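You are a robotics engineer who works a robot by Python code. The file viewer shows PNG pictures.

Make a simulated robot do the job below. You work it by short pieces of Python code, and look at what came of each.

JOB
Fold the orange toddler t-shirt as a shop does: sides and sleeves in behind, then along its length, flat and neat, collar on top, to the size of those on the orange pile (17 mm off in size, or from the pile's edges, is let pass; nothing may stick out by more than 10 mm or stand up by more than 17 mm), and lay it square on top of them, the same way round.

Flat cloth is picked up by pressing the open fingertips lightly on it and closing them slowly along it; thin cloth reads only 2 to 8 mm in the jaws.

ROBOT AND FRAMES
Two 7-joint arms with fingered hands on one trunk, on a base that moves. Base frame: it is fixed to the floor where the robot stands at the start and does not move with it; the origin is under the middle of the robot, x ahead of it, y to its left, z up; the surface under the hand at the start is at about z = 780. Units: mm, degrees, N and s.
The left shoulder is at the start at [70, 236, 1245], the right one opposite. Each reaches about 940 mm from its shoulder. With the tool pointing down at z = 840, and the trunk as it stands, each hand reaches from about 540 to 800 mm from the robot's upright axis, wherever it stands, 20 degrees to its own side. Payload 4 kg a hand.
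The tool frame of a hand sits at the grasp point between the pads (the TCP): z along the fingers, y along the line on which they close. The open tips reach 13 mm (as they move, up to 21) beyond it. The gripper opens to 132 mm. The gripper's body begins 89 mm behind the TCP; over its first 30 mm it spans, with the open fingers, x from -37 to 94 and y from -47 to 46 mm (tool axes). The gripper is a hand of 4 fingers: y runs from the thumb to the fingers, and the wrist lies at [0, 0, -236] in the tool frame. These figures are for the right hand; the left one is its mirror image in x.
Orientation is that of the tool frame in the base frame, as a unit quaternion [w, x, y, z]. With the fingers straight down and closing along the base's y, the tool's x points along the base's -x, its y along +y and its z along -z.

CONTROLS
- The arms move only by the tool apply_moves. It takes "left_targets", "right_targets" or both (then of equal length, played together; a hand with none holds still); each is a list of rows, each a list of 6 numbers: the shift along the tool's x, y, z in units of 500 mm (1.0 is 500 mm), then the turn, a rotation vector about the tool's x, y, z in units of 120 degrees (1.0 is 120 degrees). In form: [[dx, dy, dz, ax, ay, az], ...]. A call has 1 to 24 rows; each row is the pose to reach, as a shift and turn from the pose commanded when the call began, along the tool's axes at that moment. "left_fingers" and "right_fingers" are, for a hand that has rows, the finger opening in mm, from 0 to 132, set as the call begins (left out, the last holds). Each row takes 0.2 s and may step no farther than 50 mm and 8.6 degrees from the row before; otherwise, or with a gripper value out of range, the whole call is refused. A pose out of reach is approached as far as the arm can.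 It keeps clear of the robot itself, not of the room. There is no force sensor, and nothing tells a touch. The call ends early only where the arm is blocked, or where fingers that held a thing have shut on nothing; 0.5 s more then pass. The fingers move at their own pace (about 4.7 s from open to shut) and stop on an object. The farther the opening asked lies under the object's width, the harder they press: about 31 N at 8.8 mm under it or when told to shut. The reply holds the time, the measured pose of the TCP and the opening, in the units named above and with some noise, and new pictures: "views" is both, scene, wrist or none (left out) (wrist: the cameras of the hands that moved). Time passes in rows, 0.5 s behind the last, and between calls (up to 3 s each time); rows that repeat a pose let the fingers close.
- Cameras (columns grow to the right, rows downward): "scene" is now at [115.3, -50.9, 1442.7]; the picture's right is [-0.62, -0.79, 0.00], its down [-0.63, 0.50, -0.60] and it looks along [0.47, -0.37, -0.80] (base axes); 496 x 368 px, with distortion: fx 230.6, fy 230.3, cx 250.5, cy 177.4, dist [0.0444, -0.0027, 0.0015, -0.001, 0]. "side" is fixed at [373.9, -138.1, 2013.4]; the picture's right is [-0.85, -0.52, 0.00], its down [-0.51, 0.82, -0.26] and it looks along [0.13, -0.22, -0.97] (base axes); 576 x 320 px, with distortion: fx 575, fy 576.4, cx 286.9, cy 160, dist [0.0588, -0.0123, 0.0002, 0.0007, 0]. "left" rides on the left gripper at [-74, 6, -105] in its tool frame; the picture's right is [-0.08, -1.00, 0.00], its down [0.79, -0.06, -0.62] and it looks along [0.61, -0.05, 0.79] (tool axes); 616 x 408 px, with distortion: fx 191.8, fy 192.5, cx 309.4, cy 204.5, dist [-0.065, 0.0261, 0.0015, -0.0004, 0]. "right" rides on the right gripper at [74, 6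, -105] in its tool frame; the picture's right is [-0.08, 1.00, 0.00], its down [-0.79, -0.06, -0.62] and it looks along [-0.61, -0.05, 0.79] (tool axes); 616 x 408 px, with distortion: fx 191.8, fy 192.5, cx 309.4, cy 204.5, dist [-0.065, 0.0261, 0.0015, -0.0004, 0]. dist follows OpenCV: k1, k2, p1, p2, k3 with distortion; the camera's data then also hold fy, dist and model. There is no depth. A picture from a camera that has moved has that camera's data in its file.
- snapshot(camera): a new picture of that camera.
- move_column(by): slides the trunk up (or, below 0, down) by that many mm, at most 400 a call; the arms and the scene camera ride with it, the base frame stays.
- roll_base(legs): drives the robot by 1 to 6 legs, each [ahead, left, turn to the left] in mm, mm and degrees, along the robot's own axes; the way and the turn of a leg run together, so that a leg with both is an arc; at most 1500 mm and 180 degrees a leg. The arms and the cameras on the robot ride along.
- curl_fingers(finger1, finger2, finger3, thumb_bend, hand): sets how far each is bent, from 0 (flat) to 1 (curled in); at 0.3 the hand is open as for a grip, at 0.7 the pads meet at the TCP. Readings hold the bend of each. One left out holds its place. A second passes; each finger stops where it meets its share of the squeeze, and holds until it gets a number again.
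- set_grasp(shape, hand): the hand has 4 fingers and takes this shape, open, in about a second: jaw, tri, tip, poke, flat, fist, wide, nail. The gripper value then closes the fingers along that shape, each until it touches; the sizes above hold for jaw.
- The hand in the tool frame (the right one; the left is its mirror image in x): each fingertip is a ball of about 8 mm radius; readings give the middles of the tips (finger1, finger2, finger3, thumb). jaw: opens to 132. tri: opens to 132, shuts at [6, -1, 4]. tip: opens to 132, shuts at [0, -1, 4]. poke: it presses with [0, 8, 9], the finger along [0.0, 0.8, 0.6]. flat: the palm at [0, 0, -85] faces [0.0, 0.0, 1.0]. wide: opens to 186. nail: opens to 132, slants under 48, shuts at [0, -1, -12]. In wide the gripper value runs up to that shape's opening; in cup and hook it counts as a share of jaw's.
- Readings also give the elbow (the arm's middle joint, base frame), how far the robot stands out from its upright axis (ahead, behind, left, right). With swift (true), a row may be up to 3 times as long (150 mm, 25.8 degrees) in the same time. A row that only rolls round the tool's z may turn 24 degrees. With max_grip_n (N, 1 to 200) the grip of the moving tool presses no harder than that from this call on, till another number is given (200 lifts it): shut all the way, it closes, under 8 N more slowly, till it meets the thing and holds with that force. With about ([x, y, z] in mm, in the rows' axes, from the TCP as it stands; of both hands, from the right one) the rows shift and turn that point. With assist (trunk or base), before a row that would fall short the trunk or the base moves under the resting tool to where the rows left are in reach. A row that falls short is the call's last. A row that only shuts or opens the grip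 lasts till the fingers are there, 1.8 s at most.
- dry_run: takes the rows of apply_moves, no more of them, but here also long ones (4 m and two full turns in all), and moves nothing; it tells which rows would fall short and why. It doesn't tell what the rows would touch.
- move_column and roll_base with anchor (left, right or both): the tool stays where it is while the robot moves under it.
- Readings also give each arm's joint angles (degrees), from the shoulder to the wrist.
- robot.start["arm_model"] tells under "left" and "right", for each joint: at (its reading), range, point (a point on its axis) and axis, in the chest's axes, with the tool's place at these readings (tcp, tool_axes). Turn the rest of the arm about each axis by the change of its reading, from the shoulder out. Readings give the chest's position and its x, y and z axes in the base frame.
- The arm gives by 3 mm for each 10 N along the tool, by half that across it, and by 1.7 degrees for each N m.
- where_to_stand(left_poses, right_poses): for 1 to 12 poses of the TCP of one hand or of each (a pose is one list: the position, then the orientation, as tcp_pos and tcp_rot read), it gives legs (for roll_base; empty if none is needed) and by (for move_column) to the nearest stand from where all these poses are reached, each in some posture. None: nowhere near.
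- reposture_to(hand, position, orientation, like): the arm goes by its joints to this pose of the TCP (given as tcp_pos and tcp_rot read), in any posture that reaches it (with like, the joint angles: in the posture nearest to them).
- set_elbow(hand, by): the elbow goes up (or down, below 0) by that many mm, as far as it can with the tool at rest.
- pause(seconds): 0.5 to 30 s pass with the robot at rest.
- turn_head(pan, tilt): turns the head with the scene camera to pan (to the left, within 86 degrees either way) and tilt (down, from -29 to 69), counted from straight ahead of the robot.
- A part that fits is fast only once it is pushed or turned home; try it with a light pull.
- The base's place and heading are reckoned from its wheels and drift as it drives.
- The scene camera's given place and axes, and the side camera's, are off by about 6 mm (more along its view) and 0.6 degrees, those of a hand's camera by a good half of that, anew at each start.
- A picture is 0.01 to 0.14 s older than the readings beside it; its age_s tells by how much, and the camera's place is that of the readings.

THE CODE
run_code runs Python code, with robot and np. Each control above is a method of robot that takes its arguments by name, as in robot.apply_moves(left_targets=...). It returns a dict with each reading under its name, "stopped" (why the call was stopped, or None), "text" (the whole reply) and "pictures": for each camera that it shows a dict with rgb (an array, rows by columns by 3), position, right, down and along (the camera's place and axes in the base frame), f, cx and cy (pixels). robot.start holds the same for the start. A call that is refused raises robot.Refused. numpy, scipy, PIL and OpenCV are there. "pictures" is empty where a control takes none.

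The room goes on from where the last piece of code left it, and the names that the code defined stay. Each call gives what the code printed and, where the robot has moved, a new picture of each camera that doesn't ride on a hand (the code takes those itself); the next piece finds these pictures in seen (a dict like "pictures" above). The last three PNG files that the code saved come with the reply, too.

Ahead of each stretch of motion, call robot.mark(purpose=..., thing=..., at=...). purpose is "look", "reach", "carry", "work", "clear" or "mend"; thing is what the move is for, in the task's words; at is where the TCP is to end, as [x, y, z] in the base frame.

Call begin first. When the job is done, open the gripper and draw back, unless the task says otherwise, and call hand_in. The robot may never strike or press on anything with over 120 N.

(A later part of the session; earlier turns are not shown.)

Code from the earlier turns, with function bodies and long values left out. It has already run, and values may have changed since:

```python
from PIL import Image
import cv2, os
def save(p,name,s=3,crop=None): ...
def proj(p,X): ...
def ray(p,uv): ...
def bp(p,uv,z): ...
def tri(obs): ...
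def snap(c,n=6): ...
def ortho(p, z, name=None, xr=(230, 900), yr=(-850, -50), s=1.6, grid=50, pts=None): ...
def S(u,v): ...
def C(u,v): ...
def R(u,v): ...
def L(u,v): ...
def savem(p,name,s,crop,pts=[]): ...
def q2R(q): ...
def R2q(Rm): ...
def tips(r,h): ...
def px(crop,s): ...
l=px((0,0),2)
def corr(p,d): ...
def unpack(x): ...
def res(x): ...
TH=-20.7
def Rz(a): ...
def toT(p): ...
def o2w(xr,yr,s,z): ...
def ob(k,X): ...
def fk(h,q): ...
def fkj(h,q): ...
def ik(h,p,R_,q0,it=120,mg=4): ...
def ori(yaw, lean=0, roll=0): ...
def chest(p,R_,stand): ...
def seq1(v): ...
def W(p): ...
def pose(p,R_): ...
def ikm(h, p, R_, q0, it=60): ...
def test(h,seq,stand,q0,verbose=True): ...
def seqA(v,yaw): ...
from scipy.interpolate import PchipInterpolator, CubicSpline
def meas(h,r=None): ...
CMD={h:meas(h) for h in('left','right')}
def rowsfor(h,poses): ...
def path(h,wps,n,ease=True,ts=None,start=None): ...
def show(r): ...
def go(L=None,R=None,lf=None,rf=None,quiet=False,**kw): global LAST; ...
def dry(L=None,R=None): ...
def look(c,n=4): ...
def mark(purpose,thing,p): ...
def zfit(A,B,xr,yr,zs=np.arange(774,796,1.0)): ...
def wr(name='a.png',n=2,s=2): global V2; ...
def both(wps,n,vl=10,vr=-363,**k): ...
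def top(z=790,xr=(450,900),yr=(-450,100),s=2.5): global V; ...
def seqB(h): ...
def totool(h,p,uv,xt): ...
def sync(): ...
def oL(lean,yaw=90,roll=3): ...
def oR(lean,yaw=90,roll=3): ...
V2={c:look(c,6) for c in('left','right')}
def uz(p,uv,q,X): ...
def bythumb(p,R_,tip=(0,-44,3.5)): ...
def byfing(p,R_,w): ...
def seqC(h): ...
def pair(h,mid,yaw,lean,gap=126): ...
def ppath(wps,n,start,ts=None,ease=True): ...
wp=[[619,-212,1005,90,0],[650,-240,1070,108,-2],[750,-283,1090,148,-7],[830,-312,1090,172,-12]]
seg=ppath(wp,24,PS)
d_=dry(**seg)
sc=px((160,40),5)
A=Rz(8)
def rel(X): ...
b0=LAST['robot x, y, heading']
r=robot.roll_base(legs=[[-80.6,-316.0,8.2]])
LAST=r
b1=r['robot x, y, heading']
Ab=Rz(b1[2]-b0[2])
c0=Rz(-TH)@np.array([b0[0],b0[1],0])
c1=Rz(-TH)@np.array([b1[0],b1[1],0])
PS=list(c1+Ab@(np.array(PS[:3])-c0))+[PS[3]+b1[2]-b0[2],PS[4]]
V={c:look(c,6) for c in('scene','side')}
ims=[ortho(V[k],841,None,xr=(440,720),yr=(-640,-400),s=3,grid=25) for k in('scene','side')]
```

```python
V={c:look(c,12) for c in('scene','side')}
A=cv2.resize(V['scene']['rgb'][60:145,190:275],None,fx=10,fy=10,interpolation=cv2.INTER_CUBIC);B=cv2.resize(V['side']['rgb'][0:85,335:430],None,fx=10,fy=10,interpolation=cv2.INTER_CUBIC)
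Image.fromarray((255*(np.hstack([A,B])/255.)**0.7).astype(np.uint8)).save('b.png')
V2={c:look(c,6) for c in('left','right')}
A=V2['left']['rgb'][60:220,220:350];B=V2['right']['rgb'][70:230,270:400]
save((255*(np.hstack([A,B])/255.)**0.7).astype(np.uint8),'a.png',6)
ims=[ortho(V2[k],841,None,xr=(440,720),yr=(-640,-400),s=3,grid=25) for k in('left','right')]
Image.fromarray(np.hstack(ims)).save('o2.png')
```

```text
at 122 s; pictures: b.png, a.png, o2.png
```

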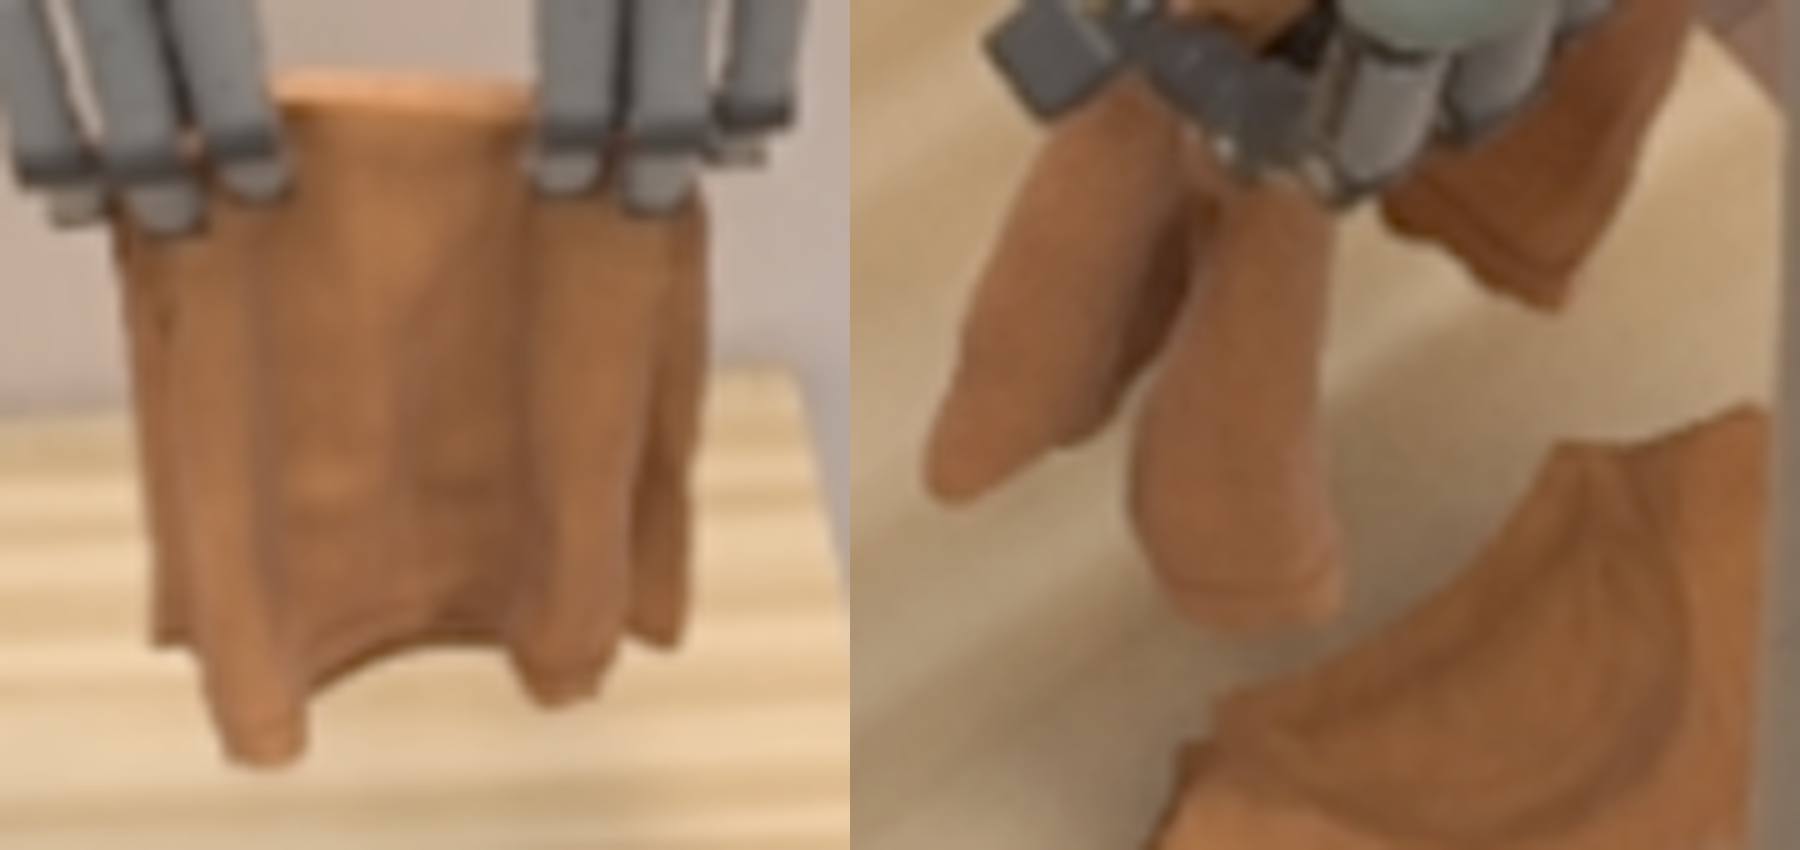

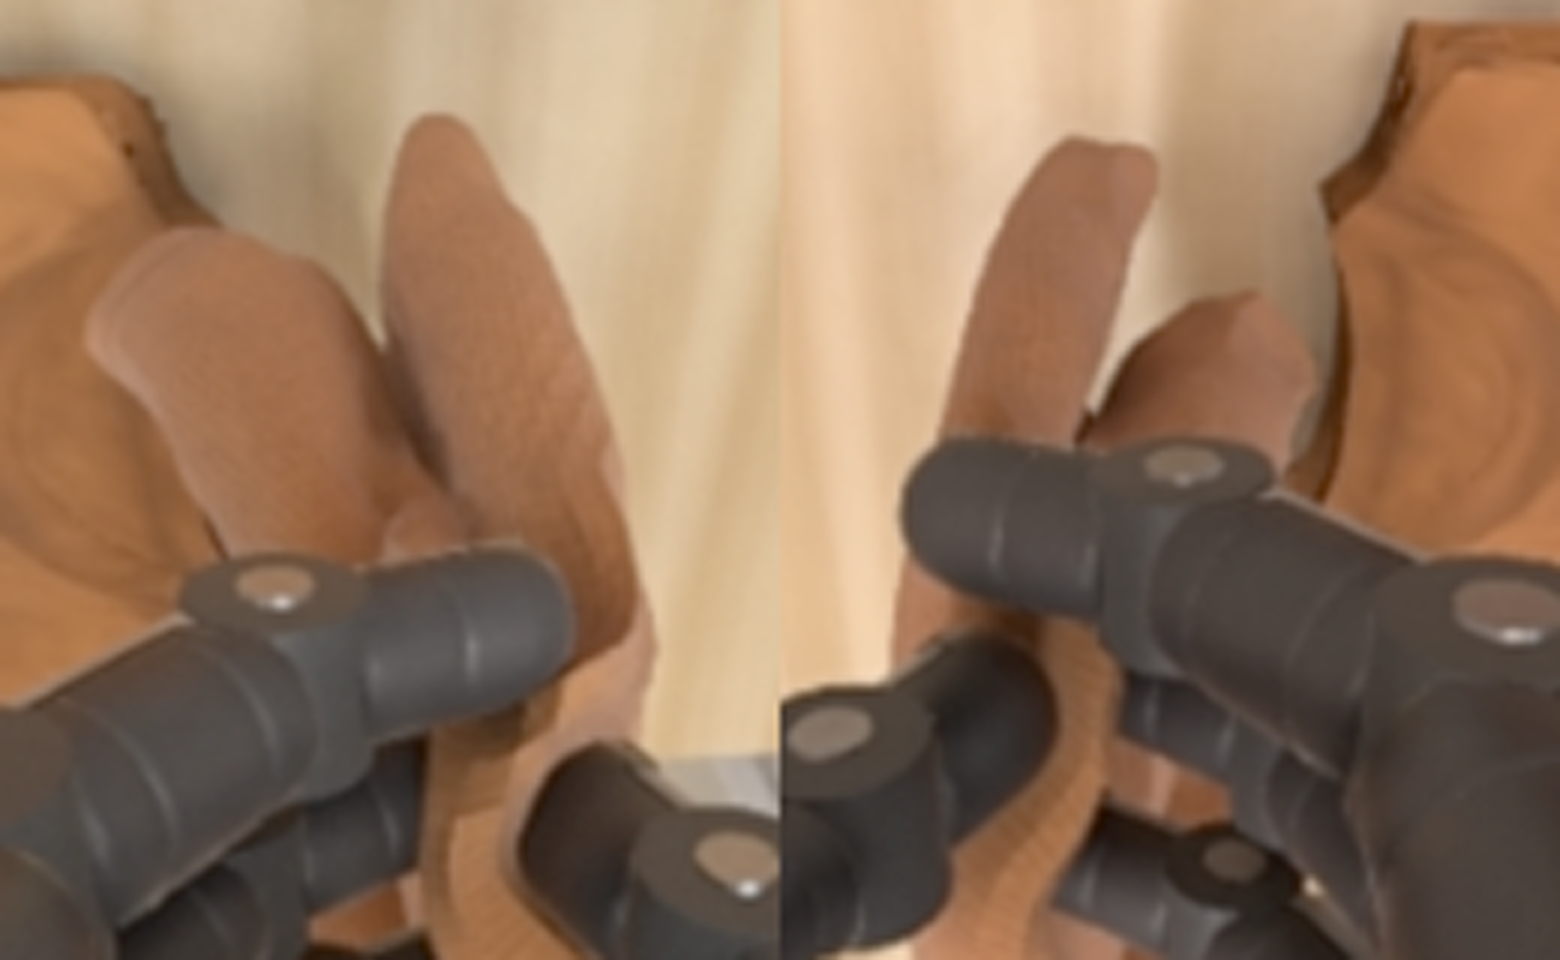

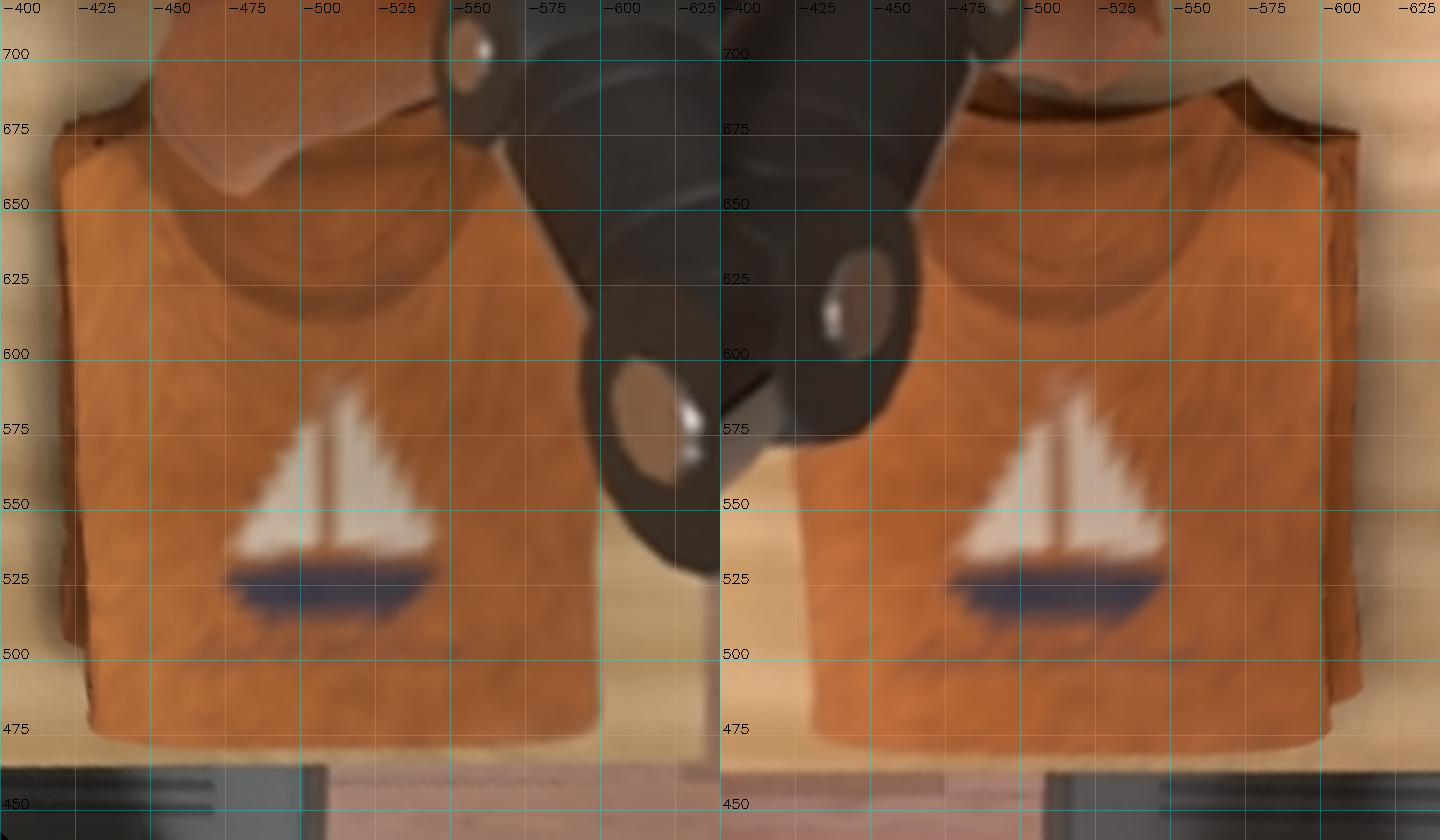

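```python
wp=[[765,-515,1050,180,-16],[760,-515,1008,180,-20],[700,-515,975,180,-26],[620,-515,942,180,-32]]
rest=[[550,-515,910,180,-38],[495,-515,876,180,-43],[478,-515,868,180,-45]]
dry(**ppath(wp+rest,24,PS))
seg=ppath(wp,20,PS)
d_=dry(**seg)
if 'every row is in reach' in d_['text']:
    r=go(**seg);PS=wp[-1]
    wr('a.png',n=3,s=2)
    V={c:look(c,6) for c in('scene','side')}
    savem(V['side'],'b.png',6,(340,0,520,170))
```

```text
right hand would fall short: row 20, 21, 22, 23, 24 (row 20: the arm would meet the other arm; short by 15.0 mm and 1.0 degrees; another posture of the arm reaches the last pose; with assist the robot looks for a place from which the rows are in reach)
left fingertips at the last pose, as now bent (base frame): [[293.0, -569.0, 861.0], [281.0, -589.0, 854.0], [277.0, -612.0, 862.0], [292.0, -593.0, 871.0]]
right fingertips at the last pose, as now bent (base frame): [[234.0, -732.0, 868.0], [235.0, -707.0, 852.0], [246.0, -687.0, 861.0], [242.0, -710.0, 870.0]]
every row is in reach
left fingertips at the last pose, as now bent (base frame): [[424.0, -619.0, 936.0], [411.0, -639.0, 930.0], [408.0, -662.0, 938.0], [426.0, -644.0, 945.0]]
right fingertips at the last pose, as now bent (base frame): [[367.0, -781.0, 941.0], [364.0, -755.0, 928.0], [377.0, -736.0, 936.0], [376.0, -760.0, 944.0]]
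left pos [ 617.9 -451.9  941.6] err [-2.1  0.1 -0.4] roterr [-0.  -0.5 -0.1] w 6.3 q [ 109.   20. -119.  112.  -61.  -24.    0.] tips [[5.6, 2.0], [12.4, 4.2], [4.2, 3.4], [-7.7, 1.7]]
right pos [ 617.8 -578.5  942.2] err [-2.2 -0.5  0.2] roterr [-0.2  0.3  0.2] w 2.5 q [ 114.   18. -126.  112.  -53.  -20.   -2.] tips [[-0.7, 0.7], [16.4, 7.6], [7.1, 4.3], [-2.7, -0.4]]
t 127.1 stopped None chest z 1245.1
at 127 s; pictures: scene, side, a.png, b.png
```

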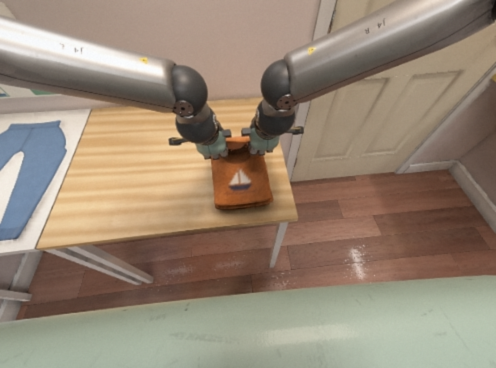

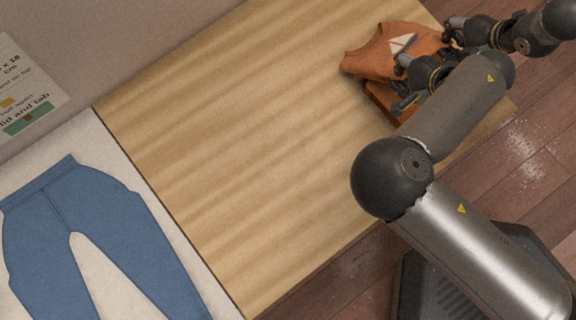

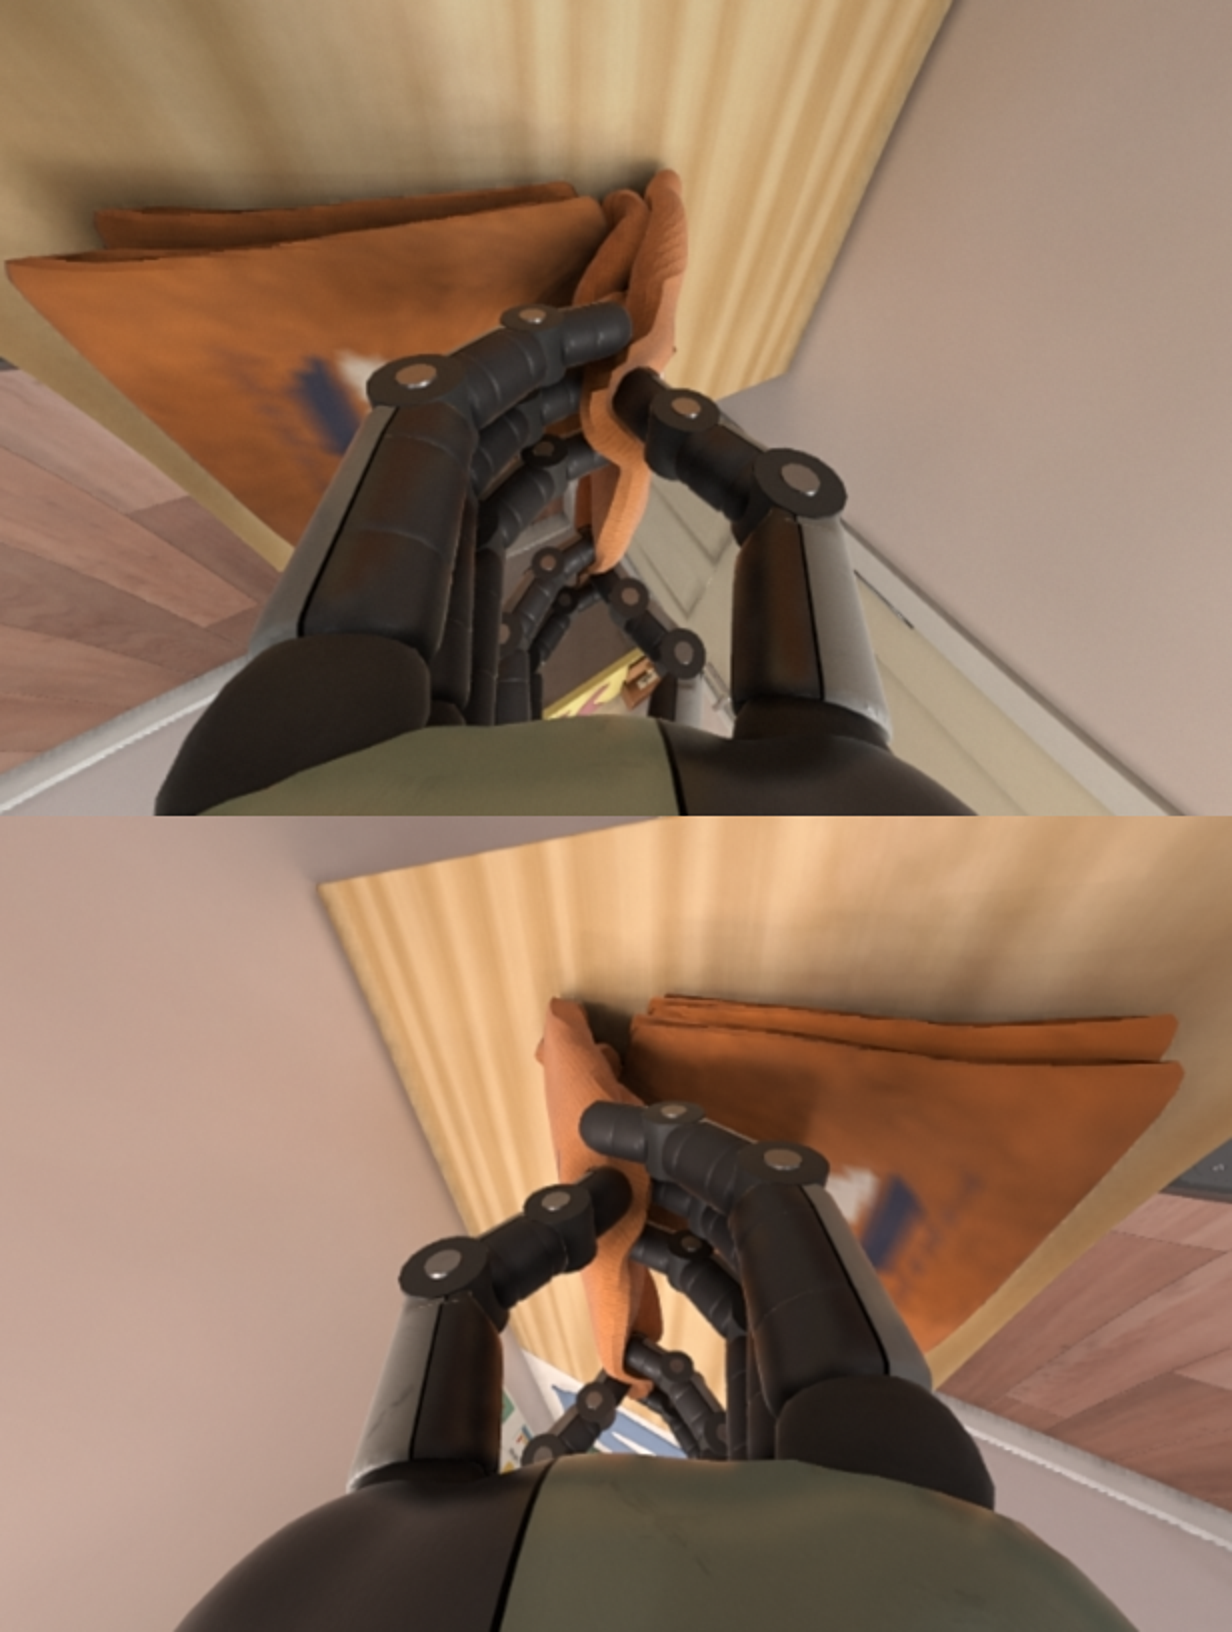

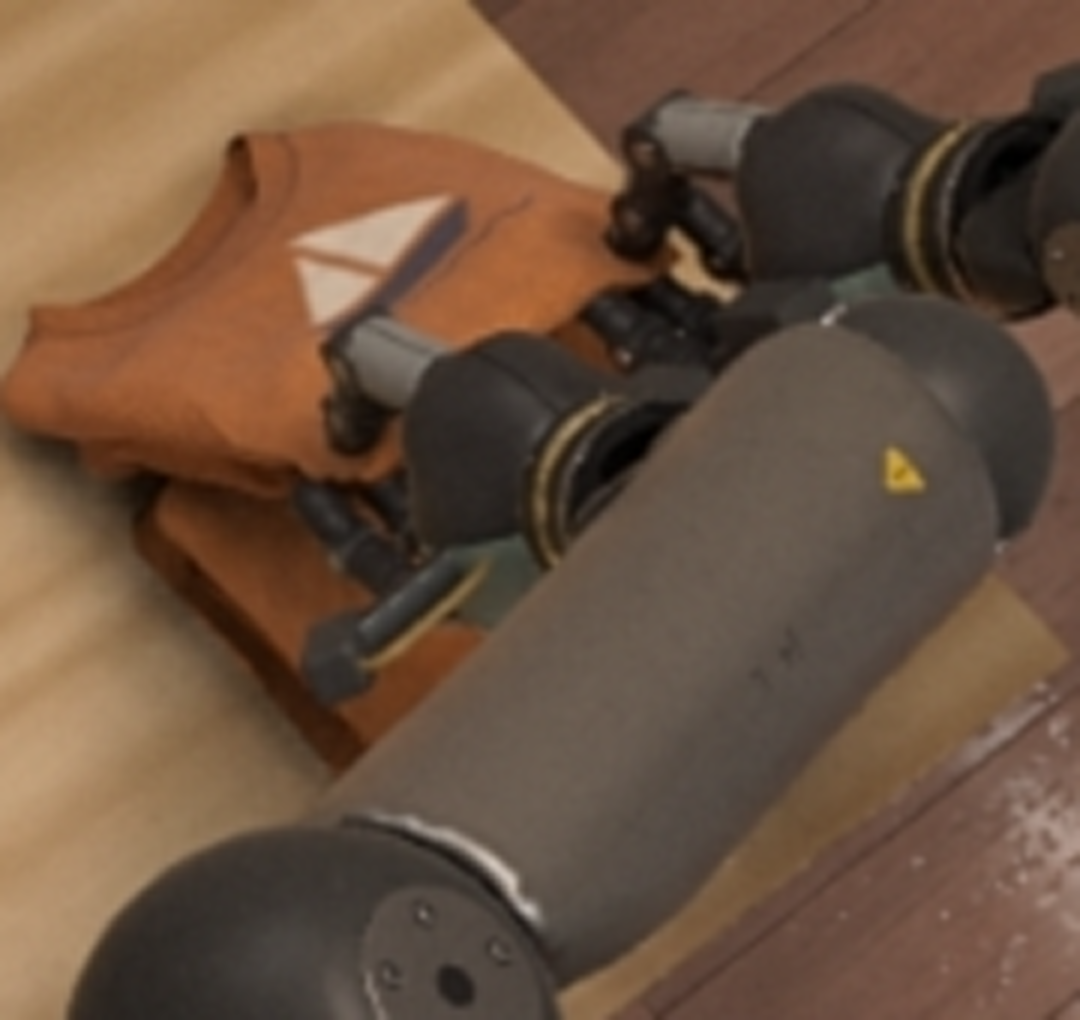

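```python
def pair(h,mid,yaw,lean,gap=126,roll=3):
    A=ori(yaw,lean);s=-1 if h=='left' else 1
    return (np.array(mid,float)+A[:,0]*s*gap/2,(oL if h=='left' else oR)(lean,yaw,roll))
def ppath(wps,n,start,ts=None,ease=True):
    X=np.array([start]+wps,float)
    if ts is None:
        d=np.linalg.norm(np.diff(X,axis=0)*[1,1,1,1.5,1,1,1],axis=1);ts=np.r_[0,np.cumsum(d)]/d.sum()
    f=PchipInterpolator(ts,X);t=np.arange(1,n+1)/n
    if ease:
        a_=0.22;vm=1/(1-a_);t=np.where(t<a_,vm*t*t/(2*a_),np.where(t>1-a_,1-vm*(1-t)**2/(2*a_),vm*(t-a_/2)))
    Y=f(np.clip(t,0,1))
    return dict(L=[pair('left',y[:3],*y[3:]) for y in Y],R=[pair('right',y[:3],*y[3:]) for y in Y])
PS=list(PS[:5])+[126,3]
for ro,le in[(5,-45),(7,-45),(5,-38),(7,-38)]:
    print(ro,le)
    dry(**ppath([[550,-515,908,180,(le-32)/2,126,ro],[495,-515,876,180,le,126,ro],[476,-515,868,180,le,126,ro],[445,-515,868,180,le+12,126,ro]],20,PS))
```

```text
5 -45
right hand would fall short: row 13, 14, 15, 16, 17, 18 (row 13: the arm would meet the other arm; short by 9.0 mm and 1.0 degrees; another posture of the arm reaches the last pose; with assist the robot looks for a place from which the rows are in reach)
left fingertips at the last pose, as now bent (base frame): [[262.0, -558.0, 860.0], [248.0, -577.0, 855.0], [245.0, -600.0, 863.0], [262.0, -582.0, 870.0]]
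right fingertips at the last pose, as now bent (base frame): [[204.0, -720.0, 866.0], [201.0, -694.0, 854.0], [213.0, -674.0, 863.0], [212.0, -699.0, 870.0]]
7 -45
right hand would fall short: row 15, 16 (row 15: the arm would meet the other arm; short by 6.0 mm and 0.0 degrees; another posture of the arm reaches the last pose; with assist the robot looks for a place from which the rows are in reach)
left fingertips at the last pose, as now bent (base frame): [[262.0, -558.0, 859.0], [248.0, -577.0, 855.0], [244.0, -600.0, 864.0], [262.0, -582.0, 870.0]]
right fingertips at the last pose, as now bent (base frame): [[204.0, -720.0, 866.0], [201.0, -694.0, 854.0], [213.0, -674.0, 864.0], [212.0, -699.0, 870.0]]
5 -38
every row is in reach
left fingertips at the last pose, as now bent (base frame): [[261.0, -557.0, 860.0], [247.0, -577.0, 856.0], [244.0, -600.0, 864.0], [263.0, -582.0, 869.0]]
right fingertips at the last pose, as now bent (base frame): [[204.0, -720.0, 866.0], [199.0, -693.0, 855.0], [213.0, -674.0, 863.0], [212.0, -699.0, 870.0]]
7 -38
every row is in reach
left fingertips at the last pose, as now bent (base frame): [[261.0, -558.0, 860.0], [246.0, -577.0, 856.0], [244.0, -600.0, 864.0], [263.0, -582.0, 869.0]]
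right fingertips at the last pose, as now bent (base frame): [[204.0, -720.0, 865.0], [199.0, -693.0, 855.0], [212.0, -674.0, 864.0], [212.0, -699.0, 870.0]]
at 127 s; pictures: scene, side
```

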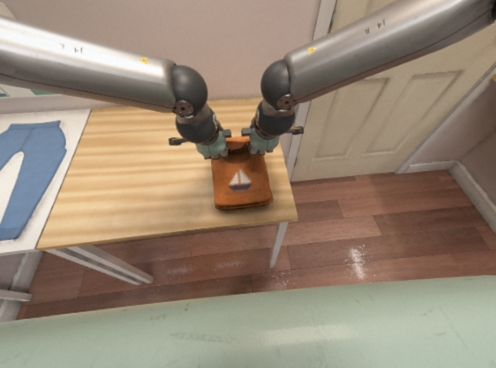

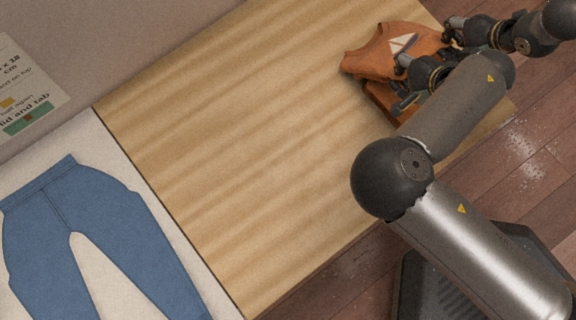

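```python
wp=[[555,-515,905,180,-35,126,5],[503,-515,874,180,-38,126,5]]
seg=ppath(wp,13,PS)
r=go(**seg);PS=wp[-1]
def pv(z=858):
    global V
    V={c:look(c,8) for c in('scene','side')}
    ims=[ortho(V[k],z,None,xr=(430,750),yr=(-650,-380),s=3,grid=25) for k in('scene','side')]
    Image.fromarray(np.hstack(ims)).save('o2.png')
pv();wr('a.png',n=3,s=2)
```

```text
left pos [ 501.4 -451.3  873.1] err [-1.6  0.7 -0.9] roterr [-0.1 -0.2 -0.2] w 6.3 q [ 101.   10. -126.  129.  -71.  -48.   29.] tips [[3.4, 2.9], [12.4, 4.2], [4.2, 3.4], [-7.7, 1.7]]
right pos [ 500.9 -578.5  874.9] err [-2.1 -0.5  0.9] roterr [-0.2 -0.   0.2] w 2.2 q [ 104.   12. -129.  130.  -63.  -49.   21.] tips [[-0.7, 0.7], [16.4, 7.6], [7.1, 4.3], [-2.7, -0.4]]
t 130.1 stopped None chest z 1244.9
at 130 s; pictures: scene, side, o2.png, a.png
```

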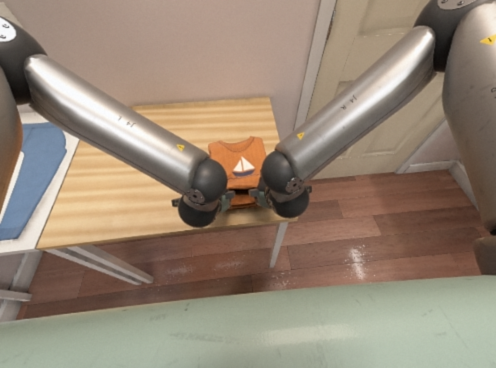

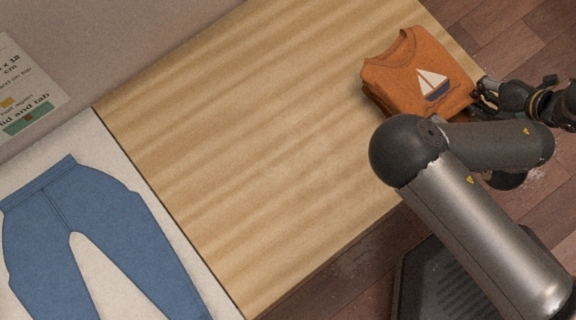

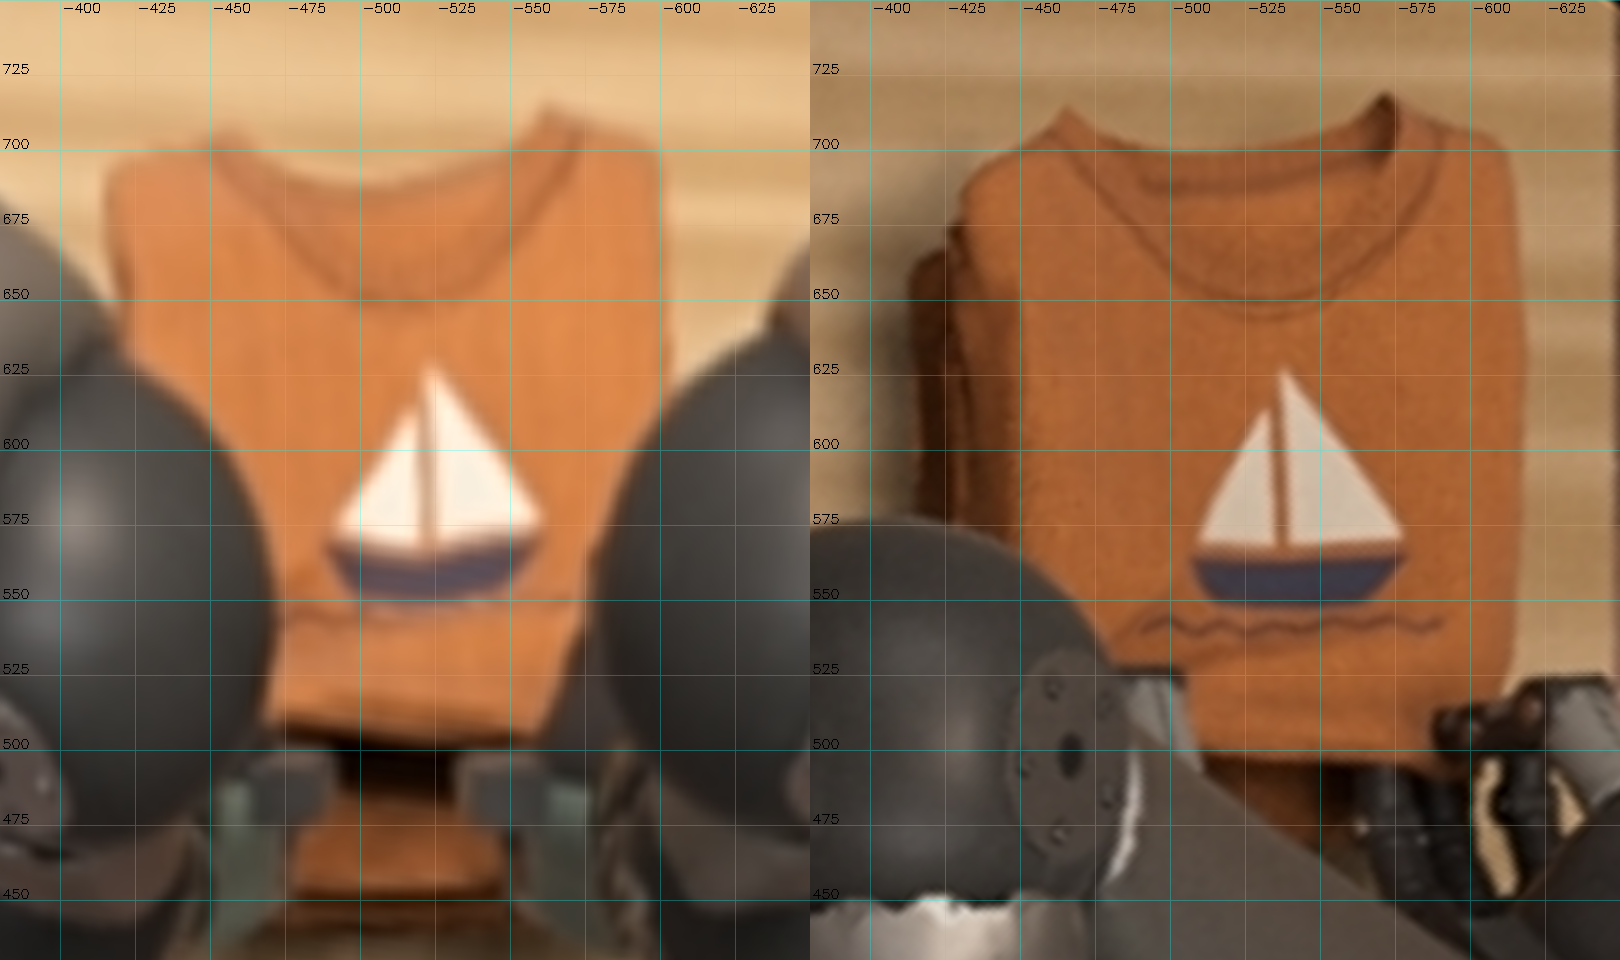

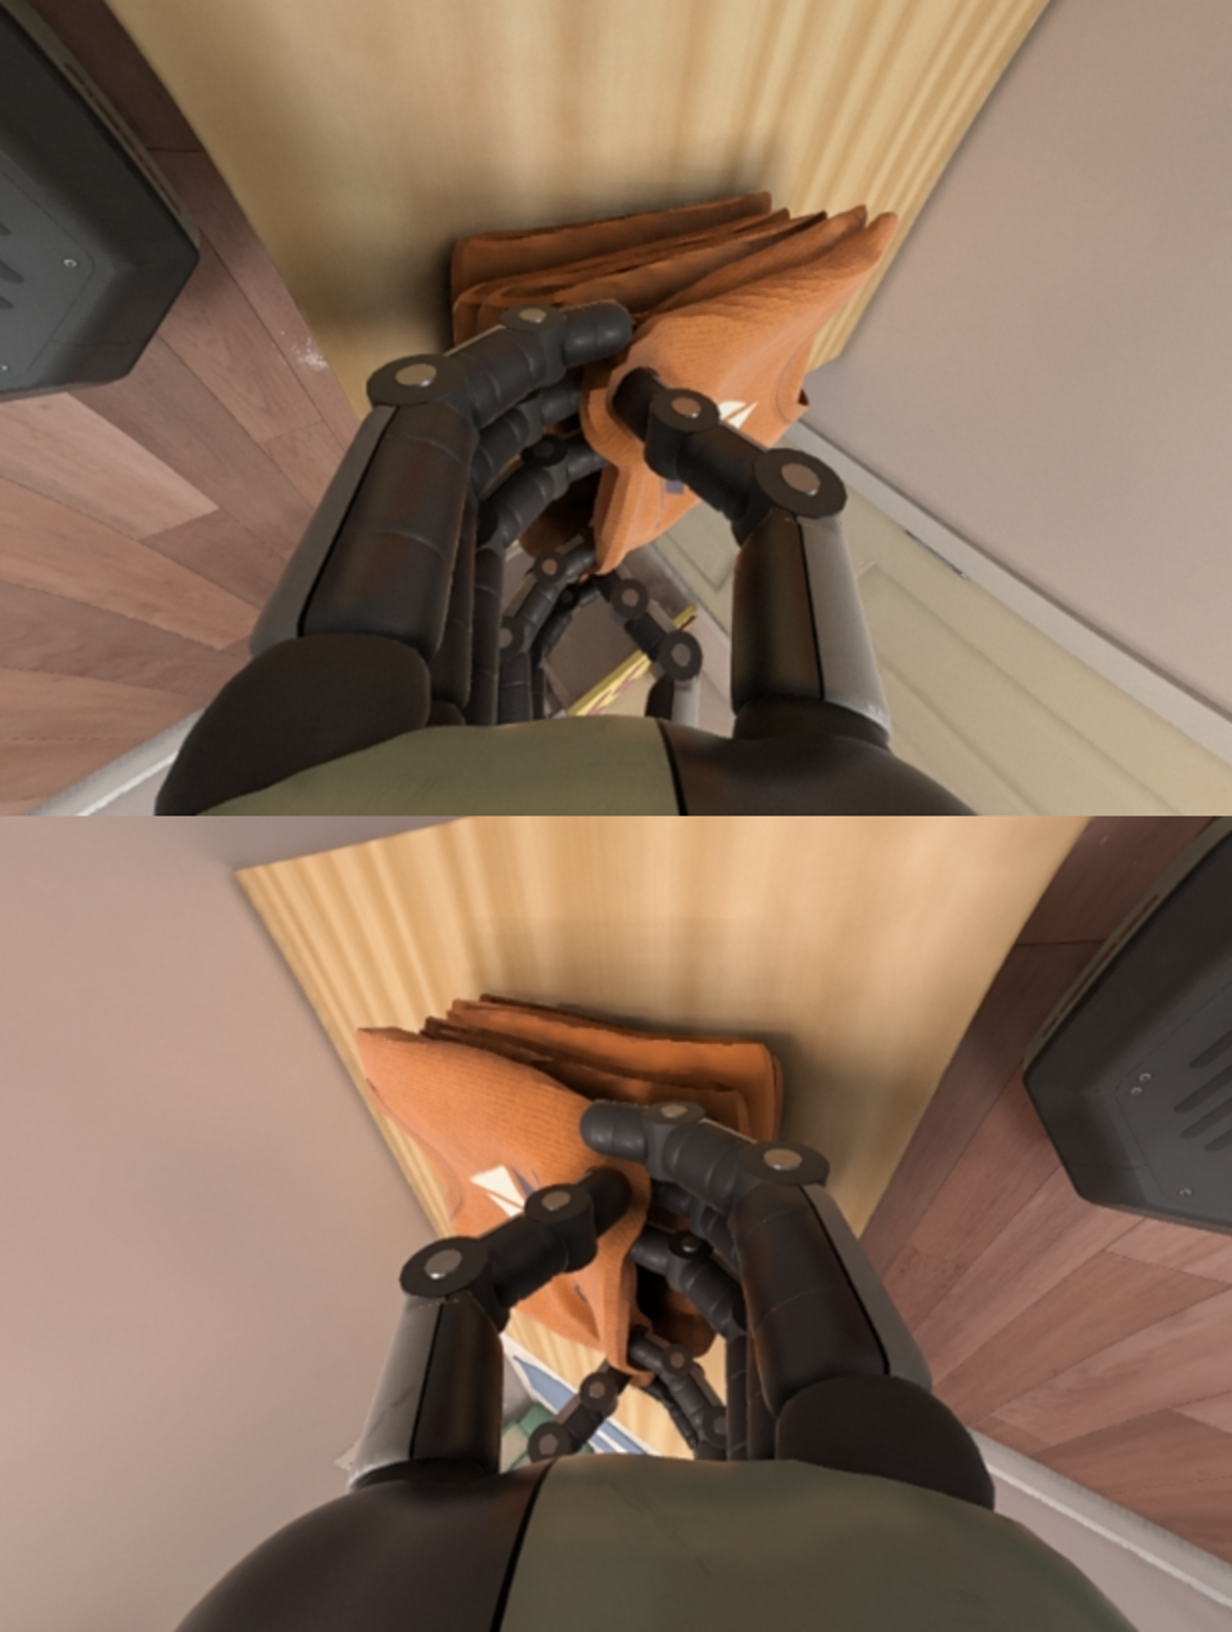

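```python
def sideC(p):
    q=dict(p);q['position']=p['position']+np.array([-2,10,0]);return q
wo=o2w((430,750),(-650,-380),3,858)
def tr2(a_,b_):
    return tri([(V['scene'],proj(V['scene'],wo(*a_))[0]),(sideC(V['side']),proj(V['side'],wo(b_[0]-810,b_[1]))[0])])
for nm,a_,b_ in[('tipL',(230,126),(1067,105)),('tipR',(547,100),(1386,92)),('neck',(400,312),(1268,318)),('sail',(432,362),(1284,367)),('hullL',(324,542),(1191,558)),('hullR',(543,530),(1408,553)),('shL',(107,175),(962,190)),('shR',(655,145),(1503,145))]:
    print(nm,tr2(a_,b_))
```

```text
tipL (array([ 713.8, -456.9,  852.8]), [1.0, 1.0])
tipR (array([ 717.6, -562.4,  857.1]), [0.0, 0.0])
neck (array([ 638. , -514.9,  870. ]), [2.3, 2.3])
sail (array([ 623.9, -524.2,  865.2]), [0.5, 0.5])
hullL (array([ 559.1, -489.2,  873.6]), [1.0, 1.0])
hullR (array([ 560.8, -559.7,  876.1]), [0.5, 0.5])
shL (array([ 682.3, -417.1,  868. ]), [0.2, 0.2])
shR (array([ 698.2, -598.2,  862.2]), [0.6, 0.6])
at 130 s; pictures: none, as the robot has not moved
```

```python
wp=[[475,-516,866,180,-38,126,5]]
seg=ppath(wp,6,PS)
d_=dry(**seg)
if 'every row is in reach' in d_['text']:
    r=go(**seg);PS=wp[-1]
    pv();wr('a.png',n=3,s=2)
```

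```text
every row is in reach
left fingertips at the last pose, as now bent (base frame): [[291.0, -569.0, 859.0], [276.0, -589.0, 852.0], [273.0, -612.0, 861.0], [290.0, -593.0, 869.0]]
right fingertips at the last pose, as now bent (base frame): [[232.0, -732.0, 865.0], [230.0, -706.0, 851.0], [241.0, -686.0, 860.0], [239.0, -710.0, 868.0]]
left pos [ 474.3 -453.   865.3] err [-0.7  0.  -0.7] roterr [-0.2 -0.3 -0.2] w 6.3 q [ 102.    3. -129.  131.  -74.  -49.   41.] tips [[3.4, 2.9], [12.4, 4.2], [4.2, 3.4], [-7.7, 1.7]]
right pos [ 473.5 -580.   867.4] err [-1.5 -1.   1.4] roterr [-0.2 -0.   0.2] w 2.2 q [ 102.    9. -129.  133.  -69.  -51.   31.] tips [[-0.7, 0.7], [16.4, 7.6], [7.1, 4.3], [-2.7, -0.4]]
t 131.9 stopped None chest z 1244.6
at 132 s; pictures: scene, side, o2.png, a.png
```

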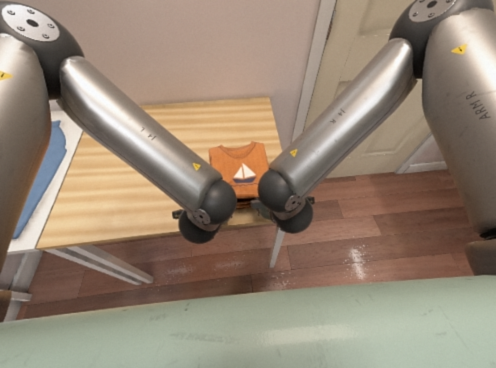

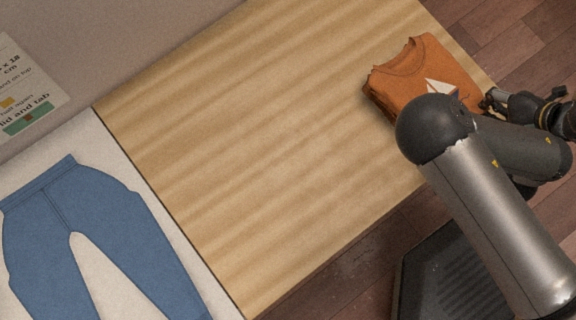

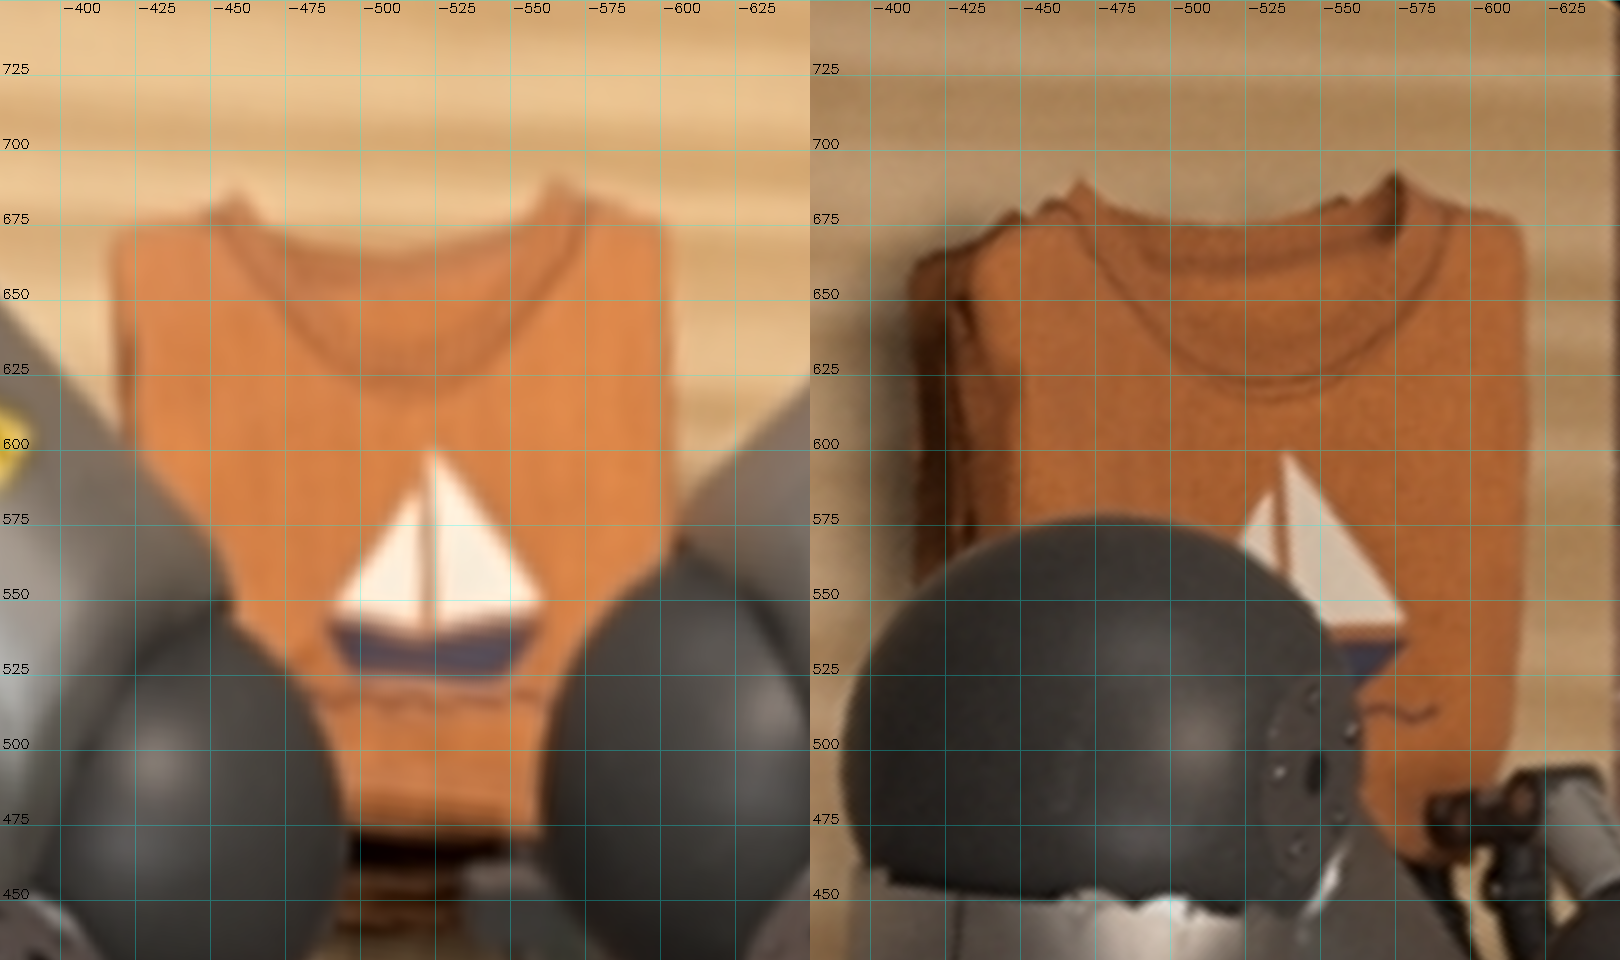

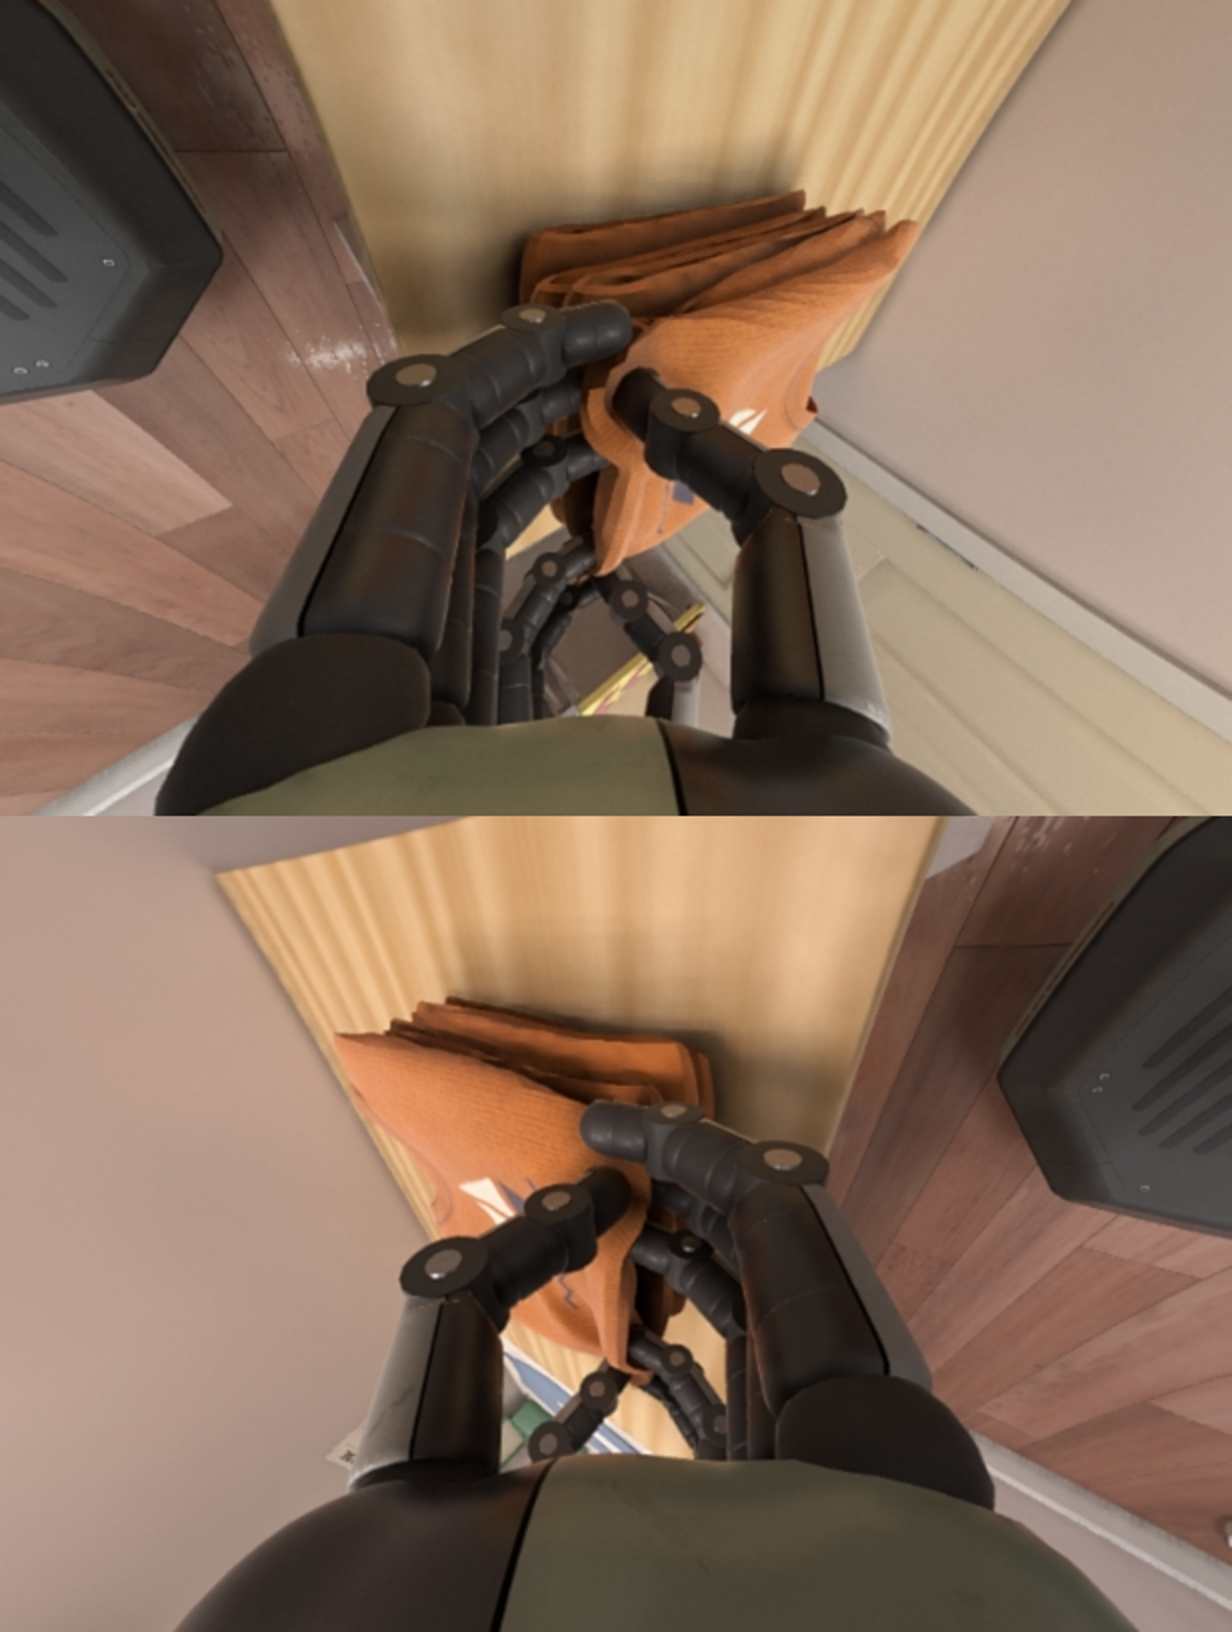

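```python
mark('clear','folded orange t-shirt',(470,-516,960))
wp=[[474,-516,867,180,-37,126,5],[462,-516,868,180,-32,128,5],[440,-516,872,180,-24,136,5],[436,-516,910,180,-14,190,4],[470,-516,965,180,-8,280,3]]
seg=ppath(wp,20,PS,ts=np.array([0,0.18,0.33,0.52,0.72,1]),ease=False)
d_=dry(**seg)
if 'every row is in reach' in d_['text']:
    r=go(**seg,lf=36,rf=36);PS=wp[-1]
    pv(862);wr('a.png',n=4,s=2)
```

```text
every row is in reach
left fingertips at the last pose, as now bent (base frame): [[310.0, -494.0, 959.0], [294.0, -513.0, 956.0], [294.0, -537.0, 961.0], [313.0, -520.0, 963.0]]
right fingertips at the last pose, as now bent (base frame): [[199.0, -801.0, 964.0], [192.0, -774.0, 956.0], [208.0, -755.0, 962.0], [208.0, -780.0, 966.0]]
left pos [ 467.9 -374.9  963.6] err [-2.1  1.1 -1.4] roterr [-0.1 -0.3 -0.2] w 37.3 q [ 118.   35. -117.  131.  -65.    2.    4.] tips [[25.4, 5.4], [25.6, 4.1], [26.0, 5.2], [-27.7, 2.7]]
right pos [ 468.1 -656.7  966. ] err [-1.9 -0.7  1. ] roterr [-0.1 -0.   0.3] w 35.8 q [ 120.   36. -120.  130.  -63.    4.   -2.] tips [[26.2, 5.0], [25.8, 5.3], [26.0, 4.4], [-28.7, 4.1]]
t 136.4 stopped None chest z 1245.3
at 136 s; pictures: scene, side, o2.png, a.png
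```

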